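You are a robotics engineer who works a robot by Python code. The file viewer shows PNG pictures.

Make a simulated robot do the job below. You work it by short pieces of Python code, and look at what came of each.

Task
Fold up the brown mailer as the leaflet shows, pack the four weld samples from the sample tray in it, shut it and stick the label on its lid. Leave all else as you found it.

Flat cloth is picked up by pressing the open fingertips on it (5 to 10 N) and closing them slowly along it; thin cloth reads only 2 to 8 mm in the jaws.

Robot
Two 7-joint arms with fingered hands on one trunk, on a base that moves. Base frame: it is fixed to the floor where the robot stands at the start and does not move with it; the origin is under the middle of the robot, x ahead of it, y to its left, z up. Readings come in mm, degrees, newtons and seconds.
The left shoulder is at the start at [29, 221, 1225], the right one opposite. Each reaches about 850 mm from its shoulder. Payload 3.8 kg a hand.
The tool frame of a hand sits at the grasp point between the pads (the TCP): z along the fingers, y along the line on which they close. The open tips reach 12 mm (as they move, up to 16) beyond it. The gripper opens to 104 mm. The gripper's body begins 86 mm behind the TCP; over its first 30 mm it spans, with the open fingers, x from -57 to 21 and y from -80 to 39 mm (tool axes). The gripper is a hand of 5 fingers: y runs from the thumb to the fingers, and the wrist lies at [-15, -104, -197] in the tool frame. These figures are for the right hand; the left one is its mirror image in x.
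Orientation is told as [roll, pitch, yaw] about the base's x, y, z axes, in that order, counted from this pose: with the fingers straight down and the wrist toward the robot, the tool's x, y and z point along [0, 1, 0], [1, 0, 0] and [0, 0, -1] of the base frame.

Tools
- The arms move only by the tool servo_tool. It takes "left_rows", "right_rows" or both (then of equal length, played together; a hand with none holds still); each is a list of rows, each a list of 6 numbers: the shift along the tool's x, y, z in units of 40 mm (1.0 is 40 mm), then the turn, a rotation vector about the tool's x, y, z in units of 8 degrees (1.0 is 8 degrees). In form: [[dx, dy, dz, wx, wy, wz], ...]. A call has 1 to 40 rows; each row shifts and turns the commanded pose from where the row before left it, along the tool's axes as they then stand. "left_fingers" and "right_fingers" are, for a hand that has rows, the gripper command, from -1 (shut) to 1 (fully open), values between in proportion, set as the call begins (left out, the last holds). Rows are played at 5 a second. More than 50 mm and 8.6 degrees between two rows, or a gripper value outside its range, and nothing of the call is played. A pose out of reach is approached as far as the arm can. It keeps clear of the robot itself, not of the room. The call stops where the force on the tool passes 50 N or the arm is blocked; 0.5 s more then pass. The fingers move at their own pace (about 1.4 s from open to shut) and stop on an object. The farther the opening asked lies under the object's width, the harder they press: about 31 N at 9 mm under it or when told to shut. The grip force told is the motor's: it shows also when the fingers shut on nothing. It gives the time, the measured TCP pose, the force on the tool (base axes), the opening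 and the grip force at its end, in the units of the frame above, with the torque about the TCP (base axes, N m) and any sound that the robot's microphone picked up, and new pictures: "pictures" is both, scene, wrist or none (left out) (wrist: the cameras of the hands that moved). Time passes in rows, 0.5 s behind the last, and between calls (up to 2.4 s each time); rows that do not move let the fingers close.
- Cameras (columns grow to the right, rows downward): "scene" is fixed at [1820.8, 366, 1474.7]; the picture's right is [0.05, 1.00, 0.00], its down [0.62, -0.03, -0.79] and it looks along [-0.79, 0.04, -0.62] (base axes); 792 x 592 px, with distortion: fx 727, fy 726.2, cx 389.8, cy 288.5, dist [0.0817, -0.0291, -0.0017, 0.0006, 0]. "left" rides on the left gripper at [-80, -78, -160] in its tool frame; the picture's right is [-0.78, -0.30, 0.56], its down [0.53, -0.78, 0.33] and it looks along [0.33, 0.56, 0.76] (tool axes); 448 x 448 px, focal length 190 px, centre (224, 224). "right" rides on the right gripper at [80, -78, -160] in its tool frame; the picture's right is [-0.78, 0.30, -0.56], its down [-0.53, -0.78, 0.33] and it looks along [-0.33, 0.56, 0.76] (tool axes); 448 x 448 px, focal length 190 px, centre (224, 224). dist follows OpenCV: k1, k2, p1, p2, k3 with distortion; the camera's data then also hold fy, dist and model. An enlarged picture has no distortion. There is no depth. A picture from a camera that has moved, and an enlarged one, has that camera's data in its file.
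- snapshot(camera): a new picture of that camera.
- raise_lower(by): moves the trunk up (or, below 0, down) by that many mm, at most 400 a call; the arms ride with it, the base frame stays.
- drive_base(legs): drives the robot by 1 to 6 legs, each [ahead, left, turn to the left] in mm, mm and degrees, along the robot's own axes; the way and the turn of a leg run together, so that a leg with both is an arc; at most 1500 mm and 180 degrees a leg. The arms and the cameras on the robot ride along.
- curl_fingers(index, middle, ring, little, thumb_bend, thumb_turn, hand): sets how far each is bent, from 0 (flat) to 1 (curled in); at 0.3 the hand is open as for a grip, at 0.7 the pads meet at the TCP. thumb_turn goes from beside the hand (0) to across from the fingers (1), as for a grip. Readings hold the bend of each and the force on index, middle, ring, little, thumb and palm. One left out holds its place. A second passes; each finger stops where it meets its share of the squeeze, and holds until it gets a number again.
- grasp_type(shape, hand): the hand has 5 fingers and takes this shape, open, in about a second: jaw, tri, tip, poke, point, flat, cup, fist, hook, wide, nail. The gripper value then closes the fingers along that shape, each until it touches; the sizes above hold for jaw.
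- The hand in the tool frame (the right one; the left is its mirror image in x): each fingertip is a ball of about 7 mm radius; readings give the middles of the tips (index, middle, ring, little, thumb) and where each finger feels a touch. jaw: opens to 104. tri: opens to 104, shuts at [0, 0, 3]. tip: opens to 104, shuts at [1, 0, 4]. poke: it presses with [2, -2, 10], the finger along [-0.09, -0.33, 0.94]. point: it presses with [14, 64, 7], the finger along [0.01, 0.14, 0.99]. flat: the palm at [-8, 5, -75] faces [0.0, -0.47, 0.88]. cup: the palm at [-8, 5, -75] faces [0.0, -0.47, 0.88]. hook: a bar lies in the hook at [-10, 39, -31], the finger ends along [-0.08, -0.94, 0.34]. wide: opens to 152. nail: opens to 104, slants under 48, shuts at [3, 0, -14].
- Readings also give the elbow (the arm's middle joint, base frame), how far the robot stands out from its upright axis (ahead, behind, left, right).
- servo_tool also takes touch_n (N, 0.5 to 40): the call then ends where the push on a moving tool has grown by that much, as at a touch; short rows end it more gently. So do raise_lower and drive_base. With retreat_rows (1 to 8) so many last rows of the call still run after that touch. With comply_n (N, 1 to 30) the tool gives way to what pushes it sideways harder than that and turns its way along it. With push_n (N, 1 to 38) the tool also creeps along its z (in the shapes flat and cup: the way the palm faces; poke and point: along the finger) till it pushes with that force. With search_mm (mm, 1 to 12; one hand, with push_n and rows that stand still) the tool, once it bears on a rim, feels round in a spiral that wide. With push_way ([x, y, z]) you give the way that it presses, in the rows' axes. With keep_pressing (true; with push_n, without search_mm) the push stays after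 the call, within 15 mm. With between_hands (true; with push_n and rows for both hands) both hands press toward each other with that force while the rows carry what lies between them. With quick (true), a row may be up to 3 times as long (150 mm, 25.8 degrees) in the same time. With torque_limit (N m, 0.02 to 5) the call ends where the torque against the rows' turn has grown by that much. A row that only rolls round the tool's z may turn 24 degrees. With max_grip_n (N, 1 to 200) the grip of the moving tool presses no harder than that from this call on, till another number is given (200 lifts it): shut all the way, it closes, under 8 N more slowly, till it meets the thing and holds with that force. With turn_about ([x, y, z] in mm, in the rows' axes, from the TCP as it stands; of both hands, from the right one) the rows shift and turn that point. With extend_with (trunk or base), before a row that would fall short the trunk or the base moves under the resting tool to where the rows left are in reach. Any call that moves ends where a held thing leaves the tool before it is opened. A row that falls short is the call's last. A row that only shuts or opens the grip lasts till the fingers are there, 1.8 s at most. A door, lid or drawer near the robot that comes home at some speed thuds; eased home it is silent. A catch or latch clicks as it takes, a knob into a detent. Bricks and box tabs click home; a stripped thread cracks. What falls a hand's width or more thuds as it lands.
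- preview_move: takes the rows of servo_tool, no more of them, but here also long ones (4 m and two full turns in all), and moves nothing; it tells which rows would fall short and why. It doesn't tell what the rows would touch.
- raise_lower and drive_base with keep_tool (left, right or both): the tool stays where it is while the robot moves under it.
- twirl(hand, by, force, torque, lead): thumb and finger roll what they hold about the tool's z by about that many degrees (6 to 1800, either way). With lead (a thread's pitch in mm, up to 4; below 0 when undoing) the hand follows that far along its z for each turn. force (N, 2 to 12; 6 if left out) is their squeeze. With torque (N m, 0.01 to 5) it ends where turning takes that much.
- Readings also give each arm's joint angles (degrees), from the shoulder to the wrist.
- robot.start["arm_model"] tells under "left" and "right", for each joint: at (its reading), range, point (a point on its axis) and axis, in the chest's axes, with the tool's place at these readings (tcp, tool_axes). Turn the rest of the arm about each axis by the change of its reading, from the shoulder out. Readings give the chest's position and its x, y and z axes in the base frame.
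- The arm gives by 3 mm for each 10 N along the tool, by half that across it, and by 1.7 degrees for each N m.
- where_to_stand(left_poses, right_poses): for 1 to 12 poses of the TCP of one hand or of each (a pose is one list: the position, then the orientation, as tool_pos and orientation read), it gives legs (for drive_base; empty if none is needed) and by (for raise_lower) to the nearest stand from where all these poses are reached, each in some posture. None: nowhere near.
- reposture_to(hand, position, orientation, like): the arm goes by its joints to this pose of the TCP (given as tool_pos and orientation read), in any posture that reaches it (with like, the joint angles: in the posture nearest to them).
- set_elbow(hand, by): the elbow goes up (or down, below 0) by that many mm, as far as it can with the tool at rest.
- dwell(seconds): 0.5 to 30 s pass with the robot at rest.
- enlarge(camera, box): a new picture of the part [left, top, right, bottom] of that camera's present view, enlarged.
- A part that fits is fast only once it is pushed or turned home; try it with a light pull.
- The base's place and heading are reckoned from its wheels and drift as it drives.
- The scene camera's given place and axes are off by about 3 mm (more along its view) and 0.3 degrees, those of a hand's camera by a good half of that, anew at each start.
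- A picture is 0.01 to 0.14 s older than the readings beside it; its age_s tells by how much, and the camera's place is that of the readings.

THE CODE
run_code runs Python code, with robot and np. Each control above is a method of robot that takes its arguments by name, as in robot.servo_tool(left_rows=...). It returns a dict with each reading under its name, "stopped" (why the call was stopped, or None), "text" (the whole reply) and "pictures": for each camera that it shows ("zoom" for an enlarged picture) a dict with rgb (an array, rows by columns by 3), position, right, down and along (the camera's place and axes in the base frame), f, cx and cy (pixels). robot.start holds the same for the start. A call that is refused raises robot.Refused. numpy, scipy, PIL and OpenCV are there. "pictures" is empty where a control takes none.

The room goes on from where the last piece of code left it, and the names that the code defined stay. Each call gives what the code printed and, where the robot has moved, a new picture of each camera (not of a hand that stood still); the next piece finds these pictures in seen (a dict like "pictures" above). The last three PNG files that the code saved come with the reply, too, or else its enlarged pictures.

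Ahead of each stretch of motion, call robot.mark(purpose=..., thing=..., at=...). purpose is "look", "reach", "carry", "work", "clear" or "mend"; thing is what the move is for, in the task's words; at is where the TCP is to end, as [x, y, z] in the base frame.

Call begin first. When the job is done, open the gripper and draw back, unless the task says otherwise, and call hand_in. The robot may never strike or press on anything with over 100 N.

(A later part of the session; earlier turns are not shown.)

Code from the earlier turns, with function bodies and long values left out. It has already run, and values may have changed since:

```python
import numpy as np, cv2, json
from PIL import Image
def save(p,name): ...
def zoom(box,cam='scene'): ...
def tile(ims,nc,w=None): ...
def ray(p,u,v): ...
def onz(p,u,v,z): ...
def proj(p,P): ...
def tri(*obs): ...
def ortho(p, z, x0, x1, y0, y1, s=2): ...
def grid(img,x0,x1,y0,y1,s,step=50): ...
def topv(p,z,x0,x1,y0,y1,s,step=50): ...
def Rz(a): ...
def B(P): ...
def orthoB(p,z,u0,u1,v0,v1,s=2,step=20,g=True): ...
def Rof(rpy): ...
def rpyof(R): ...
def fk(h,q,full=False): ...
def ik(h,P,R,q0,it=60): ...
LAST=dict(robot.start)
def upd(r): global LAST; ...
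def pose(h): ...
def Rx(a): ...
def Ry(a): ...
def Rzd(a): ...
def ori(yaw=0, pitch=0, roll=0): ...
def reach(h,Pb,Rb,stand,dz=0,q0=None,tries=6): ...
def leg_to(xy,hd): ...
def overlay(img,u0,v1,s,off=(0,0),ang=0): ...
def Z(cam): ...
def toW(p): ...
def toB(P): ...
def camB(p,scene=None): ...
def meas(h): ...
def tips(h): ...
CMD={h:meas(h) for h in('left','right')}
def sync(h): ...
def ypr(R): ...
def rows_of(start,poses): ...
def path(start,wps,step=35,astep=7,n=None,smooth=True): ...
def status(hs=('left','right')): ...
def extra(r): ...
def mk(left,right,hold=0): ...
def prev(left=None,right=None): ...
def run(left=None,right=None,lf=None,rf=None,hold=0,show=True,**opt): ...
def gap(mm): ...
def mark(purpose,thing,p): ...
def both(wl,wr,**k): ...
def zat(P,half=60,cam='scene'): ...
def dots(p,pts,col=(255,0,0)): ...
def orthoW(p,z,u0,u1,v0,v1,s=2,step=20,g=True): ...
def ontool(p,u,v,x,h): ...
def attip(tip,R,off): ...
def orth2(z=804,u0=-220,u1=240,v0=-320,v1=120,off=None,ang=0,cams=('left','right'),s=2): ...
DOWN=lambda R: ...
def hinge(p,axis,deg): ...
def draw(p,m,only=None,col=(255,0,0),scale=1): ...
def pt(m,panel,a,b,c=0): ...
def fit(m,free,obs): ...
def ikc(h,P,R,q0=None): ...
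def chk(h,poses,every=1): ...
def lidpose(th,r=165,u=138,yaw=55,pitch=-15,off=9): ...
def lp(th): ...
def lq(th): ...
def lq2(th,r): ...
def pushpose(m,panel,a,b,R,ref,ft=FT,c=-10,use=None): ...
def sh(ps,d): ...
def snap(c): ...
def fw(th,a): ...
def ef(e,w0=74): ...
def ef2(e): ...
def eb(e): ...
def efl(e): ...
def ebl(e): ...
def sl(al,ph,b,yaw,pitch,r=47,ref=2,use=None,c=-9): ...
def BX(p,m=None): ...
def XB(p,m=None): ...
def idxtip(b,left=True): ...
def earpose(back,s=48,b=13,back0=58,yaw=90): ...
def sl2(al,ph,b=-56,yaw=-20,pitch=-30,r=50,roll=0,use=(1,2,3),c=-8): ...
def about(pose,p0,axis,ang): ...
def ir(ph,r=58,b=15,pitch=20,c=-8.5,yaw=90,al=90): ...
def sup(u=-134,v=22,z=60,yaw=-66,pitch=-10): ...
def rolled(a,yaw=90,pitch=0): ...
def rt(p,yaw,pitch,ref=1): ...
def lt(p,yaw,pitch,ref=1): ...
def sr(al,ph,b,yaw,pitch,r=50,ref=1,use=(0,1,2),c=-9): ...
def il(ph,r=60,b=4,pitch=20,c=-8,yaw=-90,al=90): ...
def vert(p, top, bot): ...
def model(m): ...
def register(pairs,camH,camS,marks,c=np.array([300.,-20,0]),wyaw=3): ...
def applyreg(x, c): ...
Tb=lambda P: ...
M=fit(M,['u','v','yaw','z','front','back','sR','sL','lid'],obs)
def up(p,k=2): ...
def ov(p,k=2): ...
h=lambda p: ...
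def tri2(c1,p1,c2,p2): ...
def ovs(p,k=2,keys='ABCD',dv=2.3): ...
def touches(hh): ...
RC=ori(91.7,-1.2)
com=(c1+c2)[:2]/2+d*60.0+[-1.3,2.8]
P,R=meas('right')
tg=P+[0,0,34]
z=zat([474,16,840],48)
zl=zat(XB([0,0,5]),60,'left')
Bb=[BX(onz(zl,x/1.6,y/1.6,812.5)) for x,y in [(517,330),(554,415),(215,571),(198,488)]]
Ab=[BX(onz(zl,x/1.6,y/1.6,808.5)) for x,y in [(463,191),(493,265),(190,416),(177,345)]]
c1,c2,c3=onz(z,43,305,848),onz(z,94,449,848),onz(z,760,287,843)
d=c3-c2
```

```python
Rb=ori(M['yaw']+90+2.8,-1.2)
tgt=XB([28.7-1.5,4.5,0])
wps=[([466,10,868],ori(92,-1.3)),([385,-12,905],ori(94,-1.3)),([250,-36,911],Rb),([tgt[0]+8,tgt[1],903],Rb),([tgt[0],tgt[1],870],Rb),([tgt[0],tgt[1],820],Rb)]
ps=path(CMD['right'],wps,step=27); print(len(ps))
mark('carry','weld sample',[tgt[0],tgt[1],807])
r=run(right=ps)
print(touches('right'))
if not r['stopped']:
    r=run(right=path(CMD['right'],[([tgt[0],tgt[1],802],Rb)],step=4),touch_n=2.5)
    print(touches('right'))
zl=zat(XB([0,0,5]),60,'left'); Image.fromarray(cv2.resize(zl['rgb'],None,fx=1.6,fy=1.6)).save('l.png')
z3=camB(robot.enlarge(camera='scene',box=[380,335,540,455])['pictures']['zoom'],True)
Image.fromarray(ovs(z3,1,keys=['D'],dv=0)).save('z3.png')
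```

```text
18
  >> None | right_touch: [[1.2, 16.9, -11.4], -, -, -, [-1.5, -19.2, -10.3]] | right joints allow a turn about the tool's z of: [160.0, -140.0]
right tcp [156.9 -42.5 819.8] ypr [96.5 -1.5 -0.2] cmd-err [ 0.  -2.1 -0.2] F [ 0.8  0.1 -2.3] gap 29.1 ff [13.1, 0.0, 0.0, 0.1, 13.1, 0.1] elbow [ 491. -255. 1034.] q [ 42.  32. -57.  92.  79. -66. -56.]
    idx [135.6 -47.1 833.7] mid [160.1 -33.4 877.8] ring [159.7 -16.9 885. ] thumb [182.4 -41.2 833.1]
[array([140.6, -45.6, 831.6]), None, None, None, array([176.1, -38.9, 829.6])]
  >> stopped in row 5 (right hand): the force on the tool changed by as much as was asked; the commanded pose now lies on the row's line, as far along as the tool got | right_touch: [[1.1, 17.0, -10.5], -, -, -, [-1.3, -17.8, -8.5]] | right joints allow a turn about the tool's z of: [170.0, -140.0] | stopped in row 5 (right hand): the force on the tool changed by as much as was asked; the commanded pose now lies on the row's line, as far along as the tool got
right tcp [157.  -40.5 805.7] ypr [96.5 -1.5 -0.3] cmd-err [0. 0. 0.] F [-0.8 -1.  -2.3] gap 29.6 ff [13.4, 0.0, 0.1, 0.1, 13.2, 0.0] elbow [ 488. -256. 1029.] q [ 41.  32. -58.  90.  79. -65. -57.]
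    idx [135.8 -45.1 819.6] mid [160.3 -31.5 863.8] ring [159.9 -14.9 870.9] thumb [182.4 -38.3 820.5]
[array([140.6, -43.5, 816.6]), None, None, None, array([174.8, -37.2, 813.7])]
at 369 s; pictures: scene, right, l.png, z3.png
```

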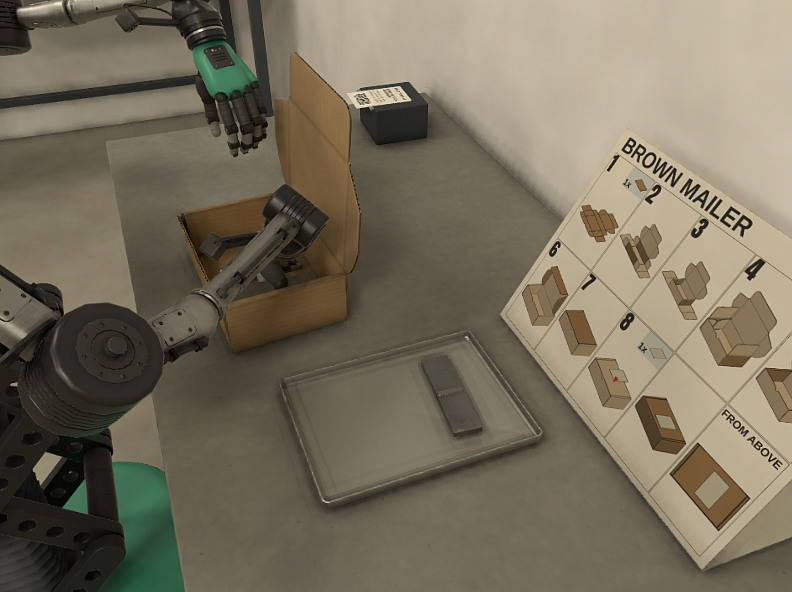

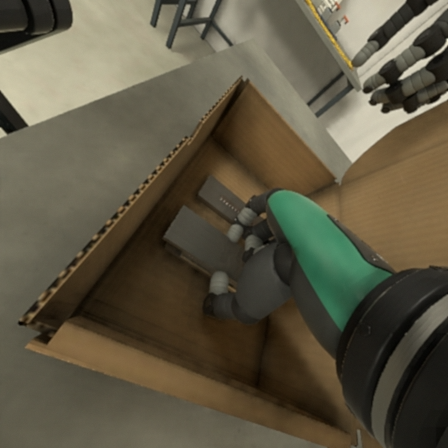

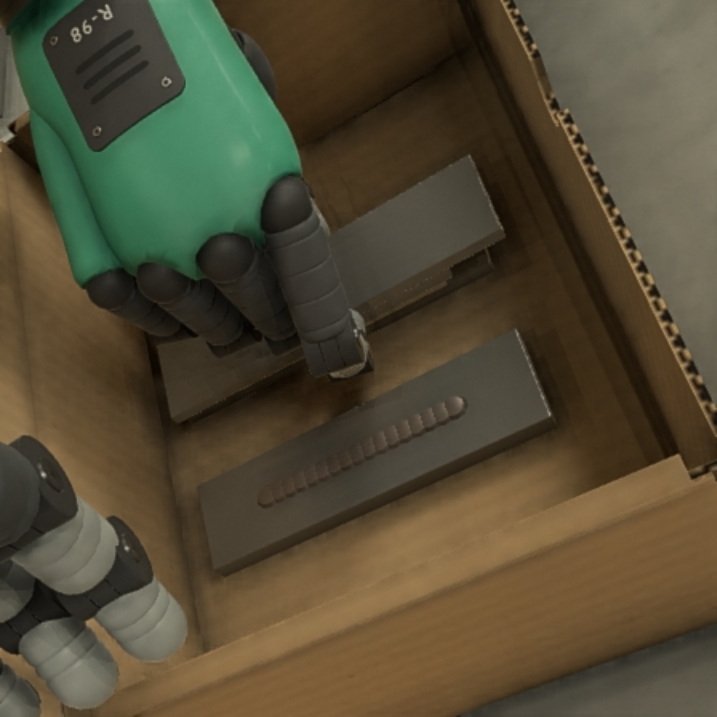

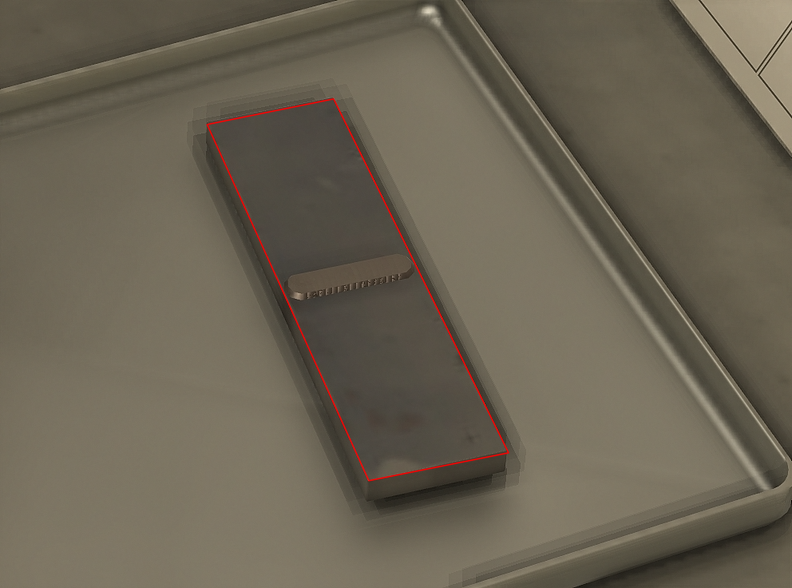

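```python
P,R=meas('right')
RD=ori(-5.6,-1.2); pD=np.array([439.0,119.3,0])
wps=[(P+[0,0,42],R),([P[0]+10,P[1]-3,892],R),([260,-52,905],ori(82,-1.2)),([385,-25,903],ori(45,-1.2)),([440,80,872],ori(6,-1.2)),([pD[0],pD[1]-1,835],RD),([pD[0],pD[1],815],RD)]
ps=path(CMD['right'],wps,step=38,astep=7.5); print(len(ps)); prev(right=ps)
def panelpts(m,keys,step=6):
    out=[]
    V=model(m)[0]
    for k in keys:
        v=V[k]; c=v.mean(0)
        for a,b in zip(v,np.roll(v,-1,0)):
            n=max(2,int(np.linalg.norm(b-a)/step))
            for t in np.linspace(0,1,n):
                for s_ in np.linspace(0,1,12): out.append(c+(a+(b-a)*t-c)*s_)
    return np.array(out)
PP=panelpts(M,['wR','lid','tuck'])
HP={'cam':[80,-78,-160],'wrist':[-15,-104,-197],'k_idx':[5,50,-60],'k_lit':[-48,25,-75],'body':[-40,-30,-120]}
for k,o in HP.items():
    print(k,np.round([np.min(np.linalg.norm(PP-(p+r@np.array(o)),axis=1)) for p,r in ps]))
```

```text
19
every row is in reach
right fingertips at the last pose, as now bent (base frame): [[1200.0, 476.0, 829.0], [1216.0, 453.0, 874.0], [1232.0, 455.0, 881.0], [1244.0, 456.0, 886.0], [1211.0, 430.0, 830.0]]
cam [162. 166. 173. 182. 193. 202. 209. 213. 214. 212. 206. 195. 178. 157.
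 132. 105.  77.  52.  47.]
wrist [ 68.  85. 100. 119. 140. 160. 181. 199. 215. 226. 233. 235. 233. 225.
 214. 198. 178. 153. 143.]
k_idx [ 91.  96. 100. 102. 103.  99.  86.  71.  57.  52.  55.  65.  80.  99.
 121. 142. 161. 186. 201.]
k_lit [ 39.  44.  48.  52.  56.  48.  38.  41.  60.  82. 102. 120. 138. 156.
 173. 187. 197. 209. 218.]
body [ 48.  52.  59.  66.  64.  67.  81.  99. 118. 135. 149. 159. 167. 174.
 178. 180. 178. 177. 178.]
at 369 s; pictures: scene
```

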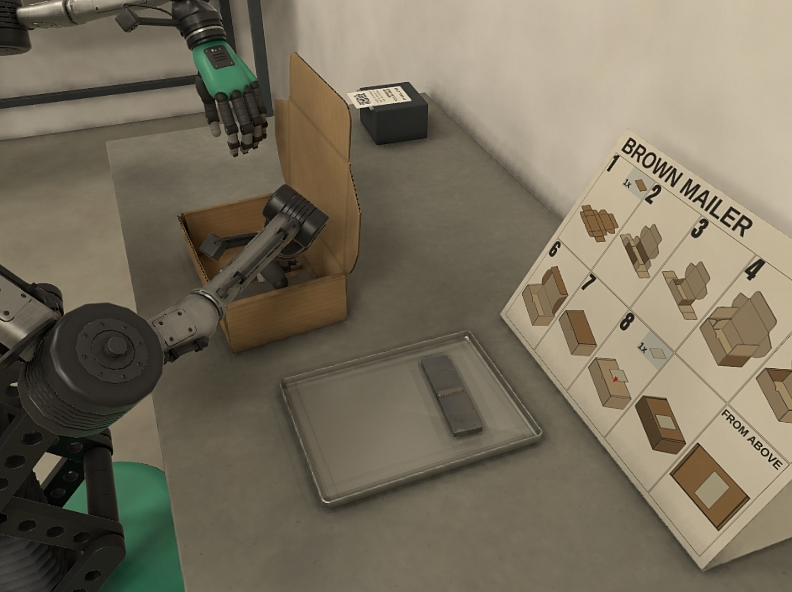

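```python
mark('clear','weld sample',[P[0],P[1],895])
r=run(right=[(P+[0,0,-1],R),(P+[0,0,-1],R)],rf=gap(44),show=False)
mark('reach','weld sample',[pD[0],pD[1],798])
ps=path(CMD['right'],wps,step=38,astep=7.5)
r=run(right=ps)
p=snap('right'); Image.fromarray(ovs(p,2,keys=['D'])).save('r.png')
z=zat([439,119,815],48); Image.fromarray(ovs(z,1,keys=['D'],dv=0)).save('z.png')
zl=zat(XB([0,0,5]),60,'left'); Image.fromarray(cv2.resize(zl['rgb'],None,fx=1.6,fy=1.6)).save('l.png')
```

```text
>> None | right joints allow a turn about the tool's z of: [170.0, -140.0]
  >> None | right joints allow a turn about the tool's z of: [110.0, -90.0]
right tcp [442.1 118.1 815.7] ypr [-5.5 -1.2 -0.3] cmd-err [ 3.1 -1.2  0.7] F [-0.6  0.2  0.1] gap 42.4 ff [0.1, 0.1, 0.0, 0.1, 0.0, 0.0] elbow [ 556. -298. 1052.] q [ 34.  46. -41.  86.  31. -54.  38.]
    idx [443.3 147.1 829.4] mid [450.4 112.1 862.4] ring [466.5 106.9 870.4] thumb [437.5  87.8 828.8]
at 375 s; pictures: scene, right, r.png, z.png, l.png
```

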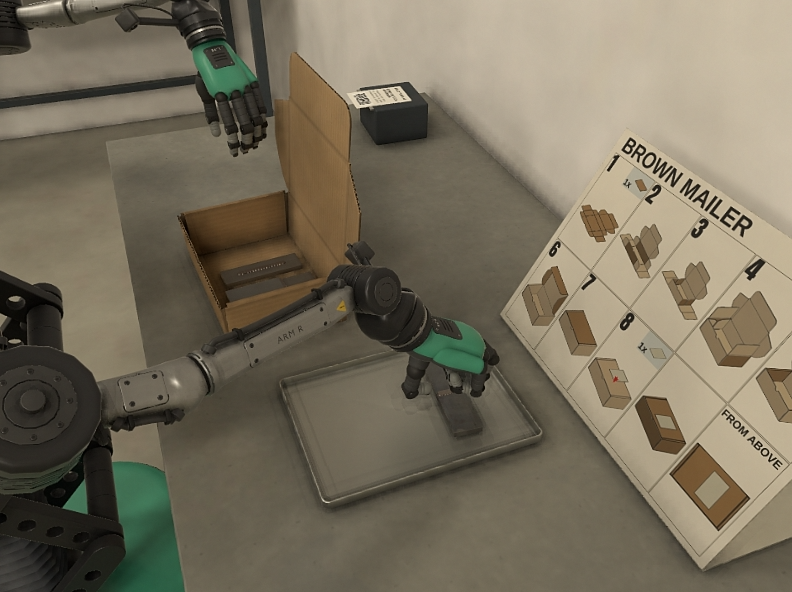

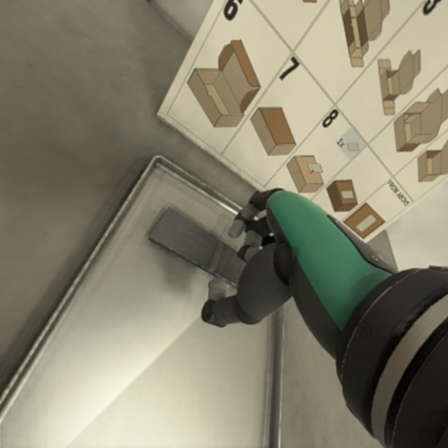

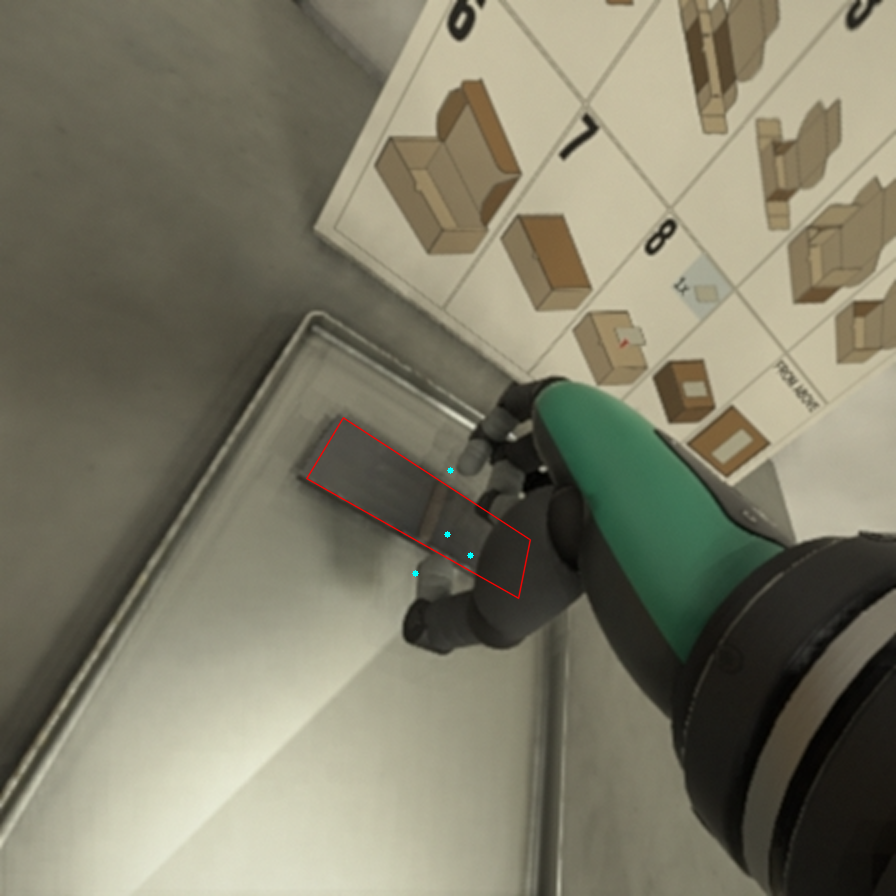

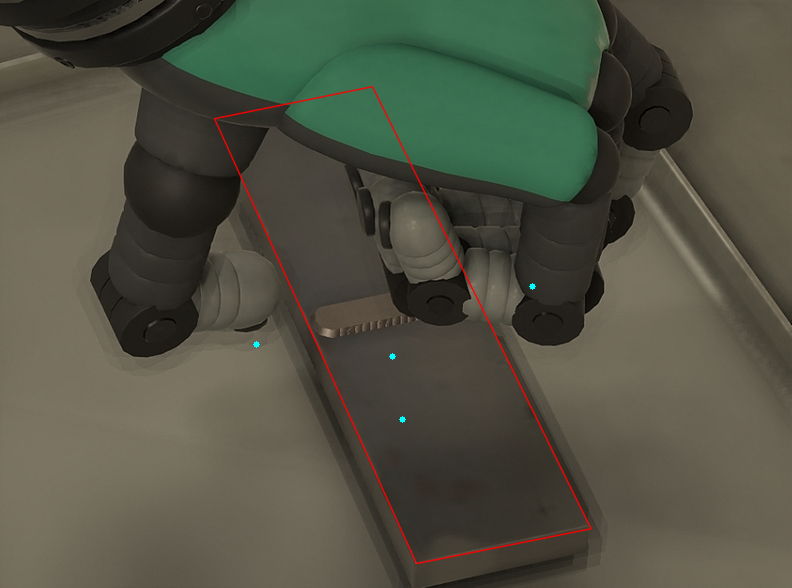

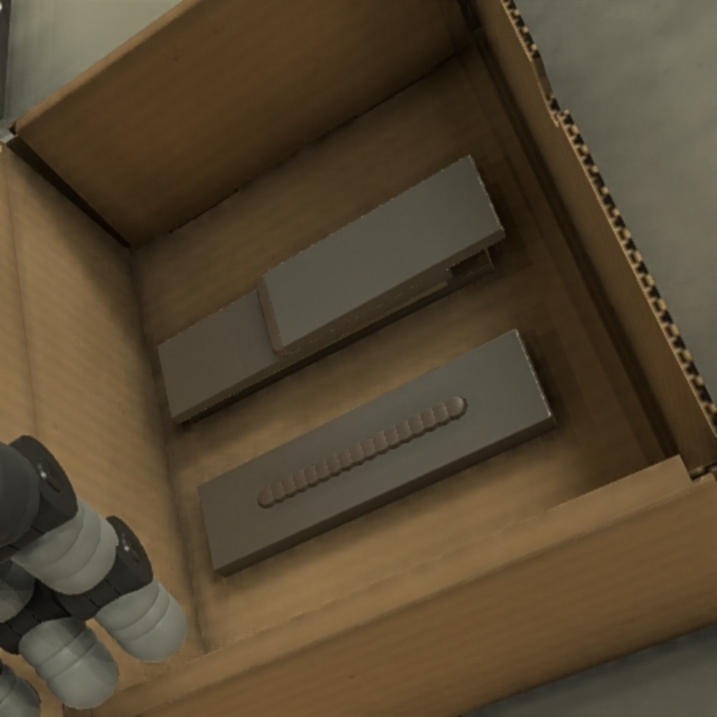

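```python
zz=zat([439,119,812],45,'right'); 
im=cv2.resize(zz['rgb'],None,fx=1.6,fy=1.6)
for q in ([439,119.3,814],[440.7,136.7,813],[437.3,101.9,813]):
    uv=(proj(zz,q)[0]+.5)*1.6-.5; cv2.circle(im,tuple(int(x) for x in uv),3,(255,0,0),-1)
Image.fromarray(im).save('r.png')
T=tips('right'); print('thumb proj',proj(z,T[4]),'bead end',onz(z,316,322,814.5).round(1), 'thumb seen',onz(z,243,289,T[4][2]).round(1),T[4].round(1))
```

```text
thumb proj [[258.8771097  286.65229614]] bead end [438.3 100.6 814.5] thumb seen [437.   84.6 828.8] [437.5  87.8 828.8]
at 375 s; pictures: r.png
```

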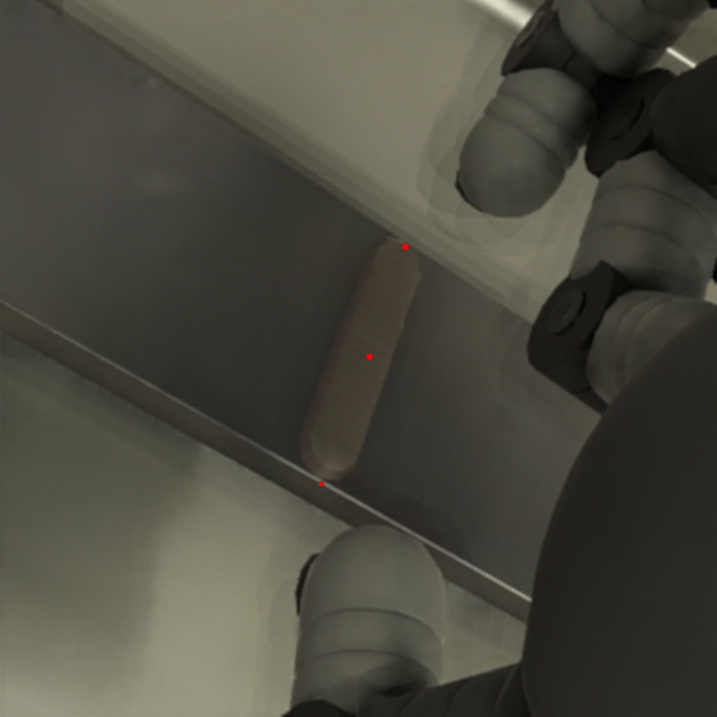

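```python
tg=np.array([437.6,120.0,796])
mark('reach','weld sample',[439,119.3,798])
r=run(right=path(CMD['right'],[(np.r_[tg[:2],808],RD),(tg,RD)],step=5,smooth=False),touch_n=2)
print(touches('right'))
```

```text
>> stopped in row 4 (right hand): the force on the tool changed by as much as was asked; the commanded pose now lies on the row's line, as far along as the tool got | right_touch: [-, -, -, -, [-2.6, -24.2, -7.0]] | right joints allow a turn about the tool's z of: [110.0, -90.0] | stopped in row 4 (right hand): the force on the tool changed by as much as was asked; the commanded pose now lies on the row's line, as far along as the tool got
right tcp [439.1 117.1 797.5] ypr [-5.6 -1.  -0.3] cmd-err [0. 0. 0.] F [-0.1  0.4  0.8] gap 43.1 ff [0.0, 0.0, 0.0, 0.0, 1.1, 0.0] elbow [ 548. -299. 1045.] q [ 33.  45. -41.  83.  30. -52.  38.]
    idx [440.8 145.8 812.6] mid [447.4 111.2 844.3] ring [463.5 106.  852.2] thumb [434.7  86.8 811.6]
[None, None, None, None, array([439.2,  92.6, 804.1])]
at 376 s; pictures: scene, right
```

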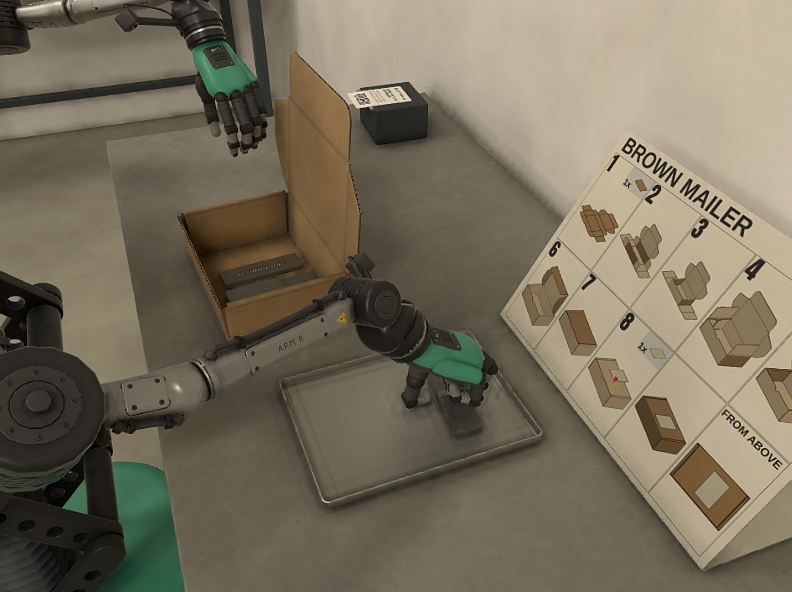

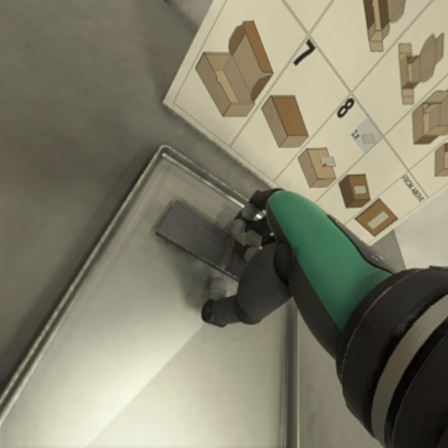

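```python
r=run(right=[CMD['right']],hold=7,push_n=3,rf=-1,max_grip_n=12)
print(touches('right'),LAST['right_gripper_force'],LAST['right_touch'])
P,R=meas('right'); tg=P+[0,0,34]
mark('carry','weld sample',tg)
r=run(right=path(CMD['right'],[(tg,R)],n=5),hold=2)
print(touches('right'),LAST['right_gripper_force'],LAST['right_wrist_torque'])
z=zat([439,119,840],48); Image.fromarray(z['rgb']).save('z.png')
```

```text
>> None | left_mean force: [-0.19, 0.07, 0.25] | right_mean force: [0.68, -0.75, 3.2] | right_touch: [[0.1, 20.3, -12.7], -, -, -, [-1.6, -17.4, -9.8]] | right joints allow a turn about the tool's z of: [110.0, -90.0]
right tcp [438.8 118.5 796.5] ypr [-5.6 -1.2 -0.3] cmd-err [0. 0. 0.] F [ 0.9 -0.9  3.1] gap 33.6 ff [8.6, 0.0, 0.0, 0.0, 10.0, 0.1] elbow [ 548. -297. 1047.] q [ 33.  45. -41.  83.  30. -52.  38.]
    idx [439.6 143.3 811.5] mid [446.6 114.6 855.4] ring [464.3 110.3 862.1] thumb [434.8  96.5 811.8]
[array([440.6, 138.5, 809.6]), None, None, None, array([438.6, 100.9, 805.9])] 11.9 [[0.1, 20.3, -12.7], None, None, None, [-1.6, -17.4, -9.8]]
  >> None | left_mean force: [-0.05, 0.07, 0.14] | right_mean force: [-0.12, -0.19, -2.32] | right_touch: [[0.9, 20.0, -11.5], -, -, -, [1.2, -16.3, -9.9]] | right joints allow a turn about the tool's z of: [110.0, -90.0]
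right tcp [437.3 117.  829.1] ypr [-5.6 -1.2 -0.3] cmd-err [-1.5 -1.5 -1.4] F [ 0.5  0.5 -2.7] gap 32.4 ff [9.3, 0.0, 0.0, 0.0, 9.2, 0.1] elbow [ 562. -298. 1054.] q [ 34.  47. -40.  88.  31. -56.  38.]
    idx [437.2 140.9 842.9] mid [445.  113.1 888. ] ring [462.8 108.8 894.7] thumb [432.7  95.1 843.6]
[array([438.3, 136.8, 841. ]), None, None, None, array([434.4, 100.7, 838.7])] 12.3 [0.04, -0.02, 0.03]
at 381 s; pictures: scene, right, z.png
```

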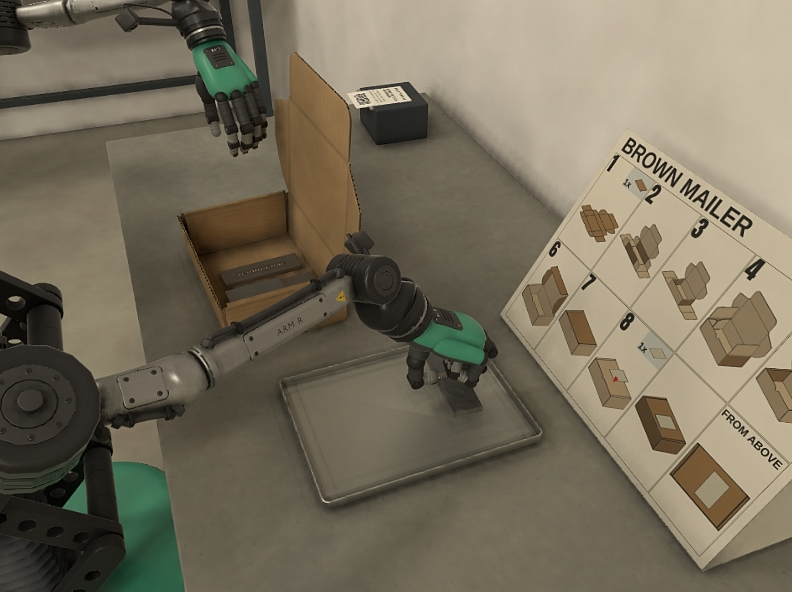

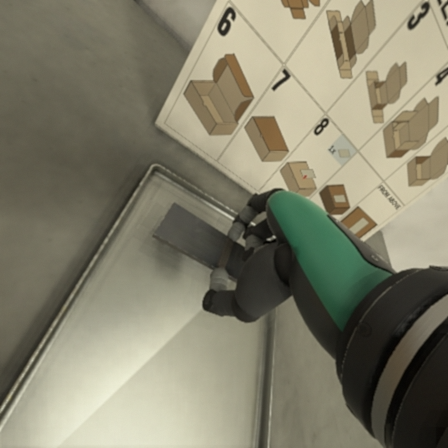

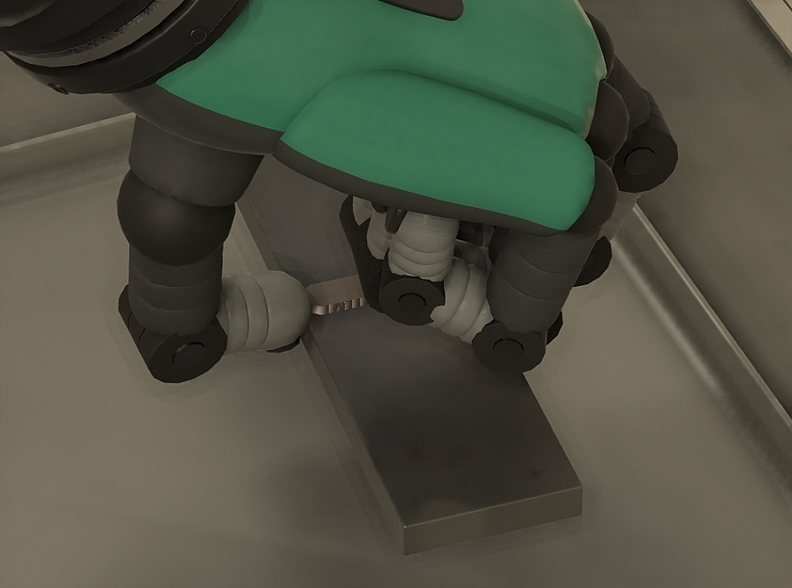

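```python
zz=zat([400,119,835],55,'right'); Image.fromarray(cv2.resize(zz['rgb'],None,fx=1.6,fy=1.6)).save('r.png')
P,R=meas('right'); c=np.array([436.4,118.7-2.3,842.5])
for zt in (843,850,855,860,865,870):
    a,b=onz(z,403,527,zt),onz(z,582,487,zt); m_=(a+b)/2
    print(zt,m_.round(1),np.linalg.norm(m_-c).round(1),np.linalg.norm(a-b).round(1))
z2=zat([439,119,840],70); Image.fromarray(z2['rgb']).save('z.png')
```

```text
843 [498.9 110.  843. ] 62.8 36.2
850 [504.5 106.8 850. ] 69.2 35.8
855 [508.5 104.4 855. ] 74.1 35.5
860 [512.5 102.1 860. ] 79.4 35.2
865 [516.5  99.8 865. ] 84.8 35.0
870 [520.5  97.5 870. ] 90.5 34.7
at 381 s; pictures: r.png, z.png
```

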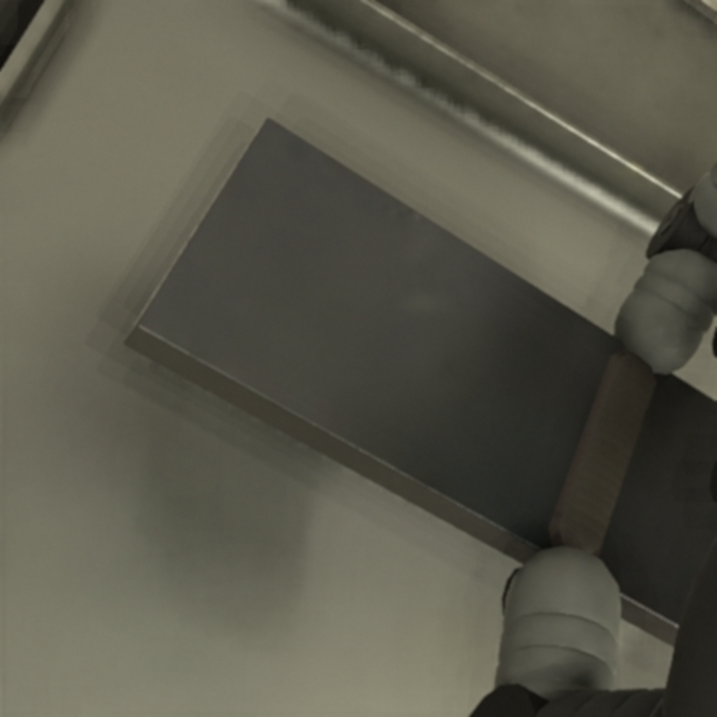

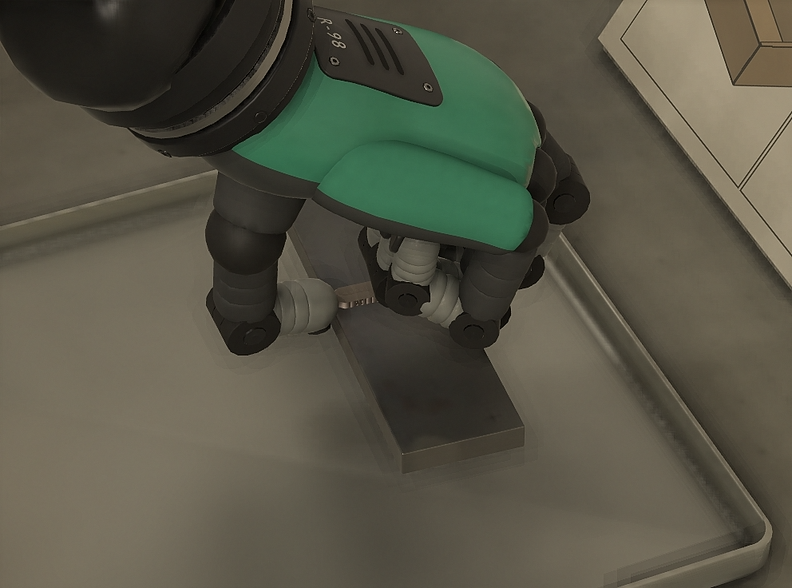

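```python
Rb=ori(M['yaw']+90+0.5,-1.2)
tgt=XB([-39.3,5.5,0])
wps=[([440,100,868],ori(0,-1.2)),([390,-15,903],ori(42,-1.2)),([260,-52,910],ori(82,-1.2)),([tgt[0]+45,tgt[1]-3,909],Rb),([tgt[0]+6,tgt[1],900],Rb),([tgt[0],tgt[1],870],Rb),([tgt[0],tgt[1],822],Rb)]
ps=path(CMD['right'],wps,step=27,astep=6); print(len(ps))
for k,o in HP.items():
    print(k,np.min([np.min(np.linalg.norm(PP-(p+r@np.array(o)),axis=1)) for p,r in ps]).round())
mark('carry','weld sample',[tgt[0],tgt[1],808])
r=run(right=ps)
print(touches('right'))
if not r['stopped']:
    r=run(right=path(CMD['right'],[([tgt[0],tgt[1],802],Rb)],step=4),touch_n=2.5)
    print(touches('right'))
zl=zat(XB([0,0,5]),60,'left'); Image.fromarray(cv2.resize(zl['rgb'],None,fx=1.6,fy=1.6)).save('l.png')
```

```text
27
cam 54.0
wrist 77.0
k_idx 48.0
k_lit 35.0
body 46.0
  >> None | right_touch: [[-3.5, 19.3, -8.4], -, -, -, [-1.0, -15.9, -7.1]] | right joints allow a turn about the tool's z of: [140.0, -120.0]
right tcp [ 90.  -43.1 822.1] ypr [94.  -1.4 -0.1] cmd-err [-0.4  0.3  0.1] F [ 1.1 -0.5 -2.4] gap 32.1 ff [10.5, 0.0, 0.0, 0.0, 9.8, 0.0] elbow [ 447. -239. 1023.] q [ 44.  23. -60.  88.  72. -64. -47.]
    idx [ 64.7 -47.5 835.7] mid [ 92.8 -34.5 881. ] ring [ 94.1 -16.3 887.6] thumb [112.6 -44.4 836.8]
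[array([ 70.7, -40.9, 831. ]), None, None, None, array([106. , -41. , 828.8])]
  >> stopped in row 5 (right hand): the force on the tool changed by as much as was asked; the commanded pose now lies on the row's line, as far along as the tool got | right_touch: [[-1.8, 19.8, -7.9], -, -, -, [-2.1, -16.4, -8.1]] | right joints allow a turn about the tool's z of: [140.0, -120.0] | stopped in row 5 (right hand): the force on the tool changed by as much as was asked; the commanded pose now lies on the row's line, as far along as the tool got
right tcp [ 89.9 -44.5 809.2] ypr [94.  -1.4  0. ] cmd-err [0. 0. 0.] F [-0.1 -0.1 -1.6] gap 32.2 ff [10.3, 0.0, 0.0, 0.0, 9.9, 0.0] elbow [ 445. -240. 1019.] q [ 43.  22. -60.  86.  72. -63. -48.]
    idx [ 65.6 -47.7 823.6] mid [ 92.6 -35.9 868. ] ring [ 93.9 -17.6 874.7] thumb [112.7 -43.9 824.4]
[array([ 70.2, -44. , 817.6]), None, None, None, array([106.3, -41.2, 816.9])]
at 388 s; pictures: scene, right, l.png
```

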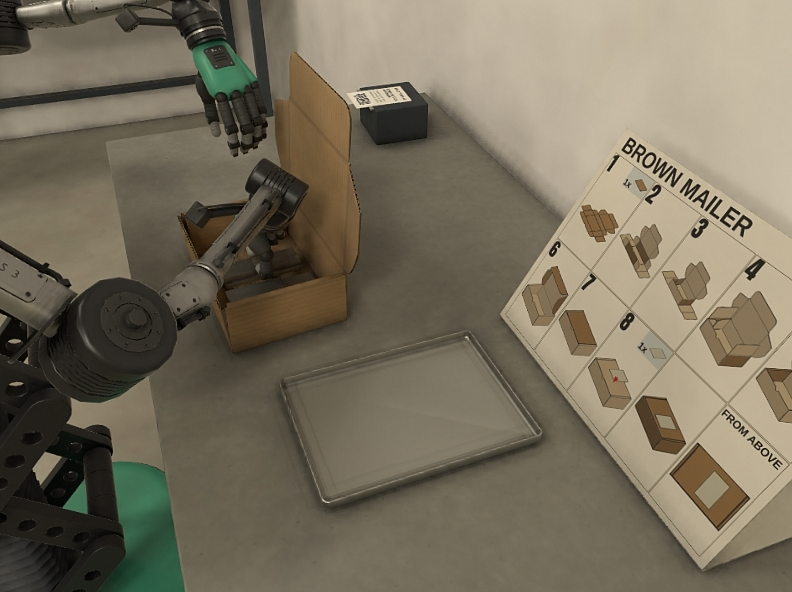

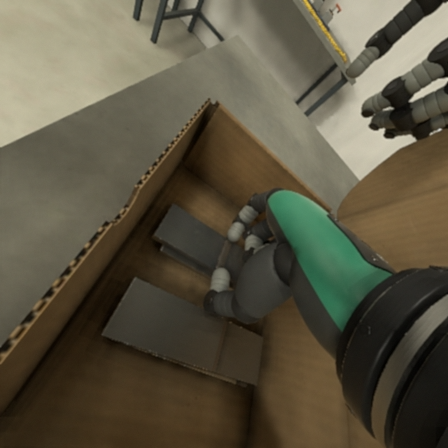

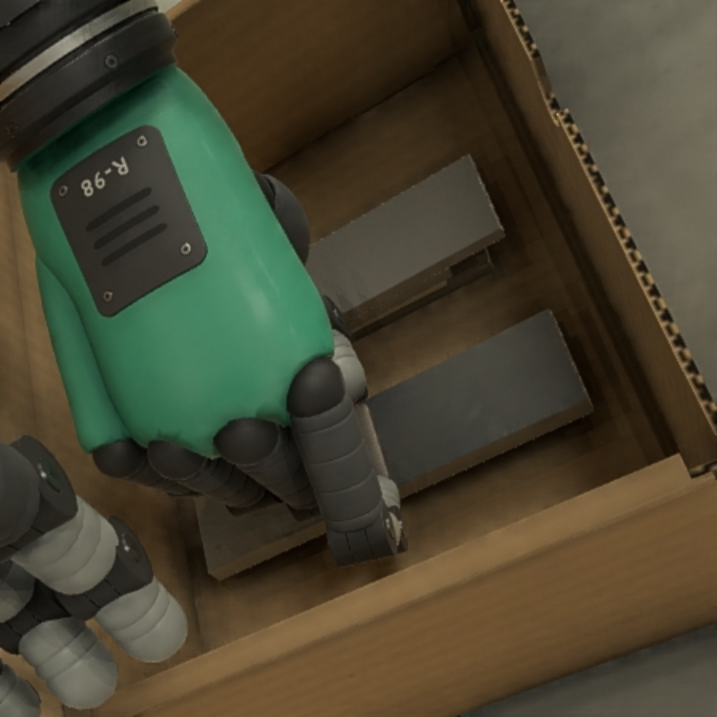

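```python
print(M)
z=camB(robot.enlarge(camera='scene',box=[120,35,540,350])['pictures']['zoom'],True)
Image.fromarray(draw(z,M,scale=1.4)).save('z.png')
l=snap('left'); Image.fromarray(draw(l,M,scale=2)).save('l.png')
rr=snap('right'); Image.fromarray(draw(rr,M,scale=2)).save('r.png')
```

```text
{'u': 130, 'v': -46.5, 'z': 803, 'yaw': 3.4, 'tilt': 0, 'front': 85, 'back': 86, 'lid': -1, 'tuck': 0, 'efR': 90, 'efL': 90, 'ebR': 90, 'ebL': 90, 'sR': 90, 'sL': 90, 'iR': 180, 'iL': 180, 'wR': 15, 'wL': 0, 'rx': 0, 'ry': 0}
at 388 s; pictures: z.png, l.png, r.png
```

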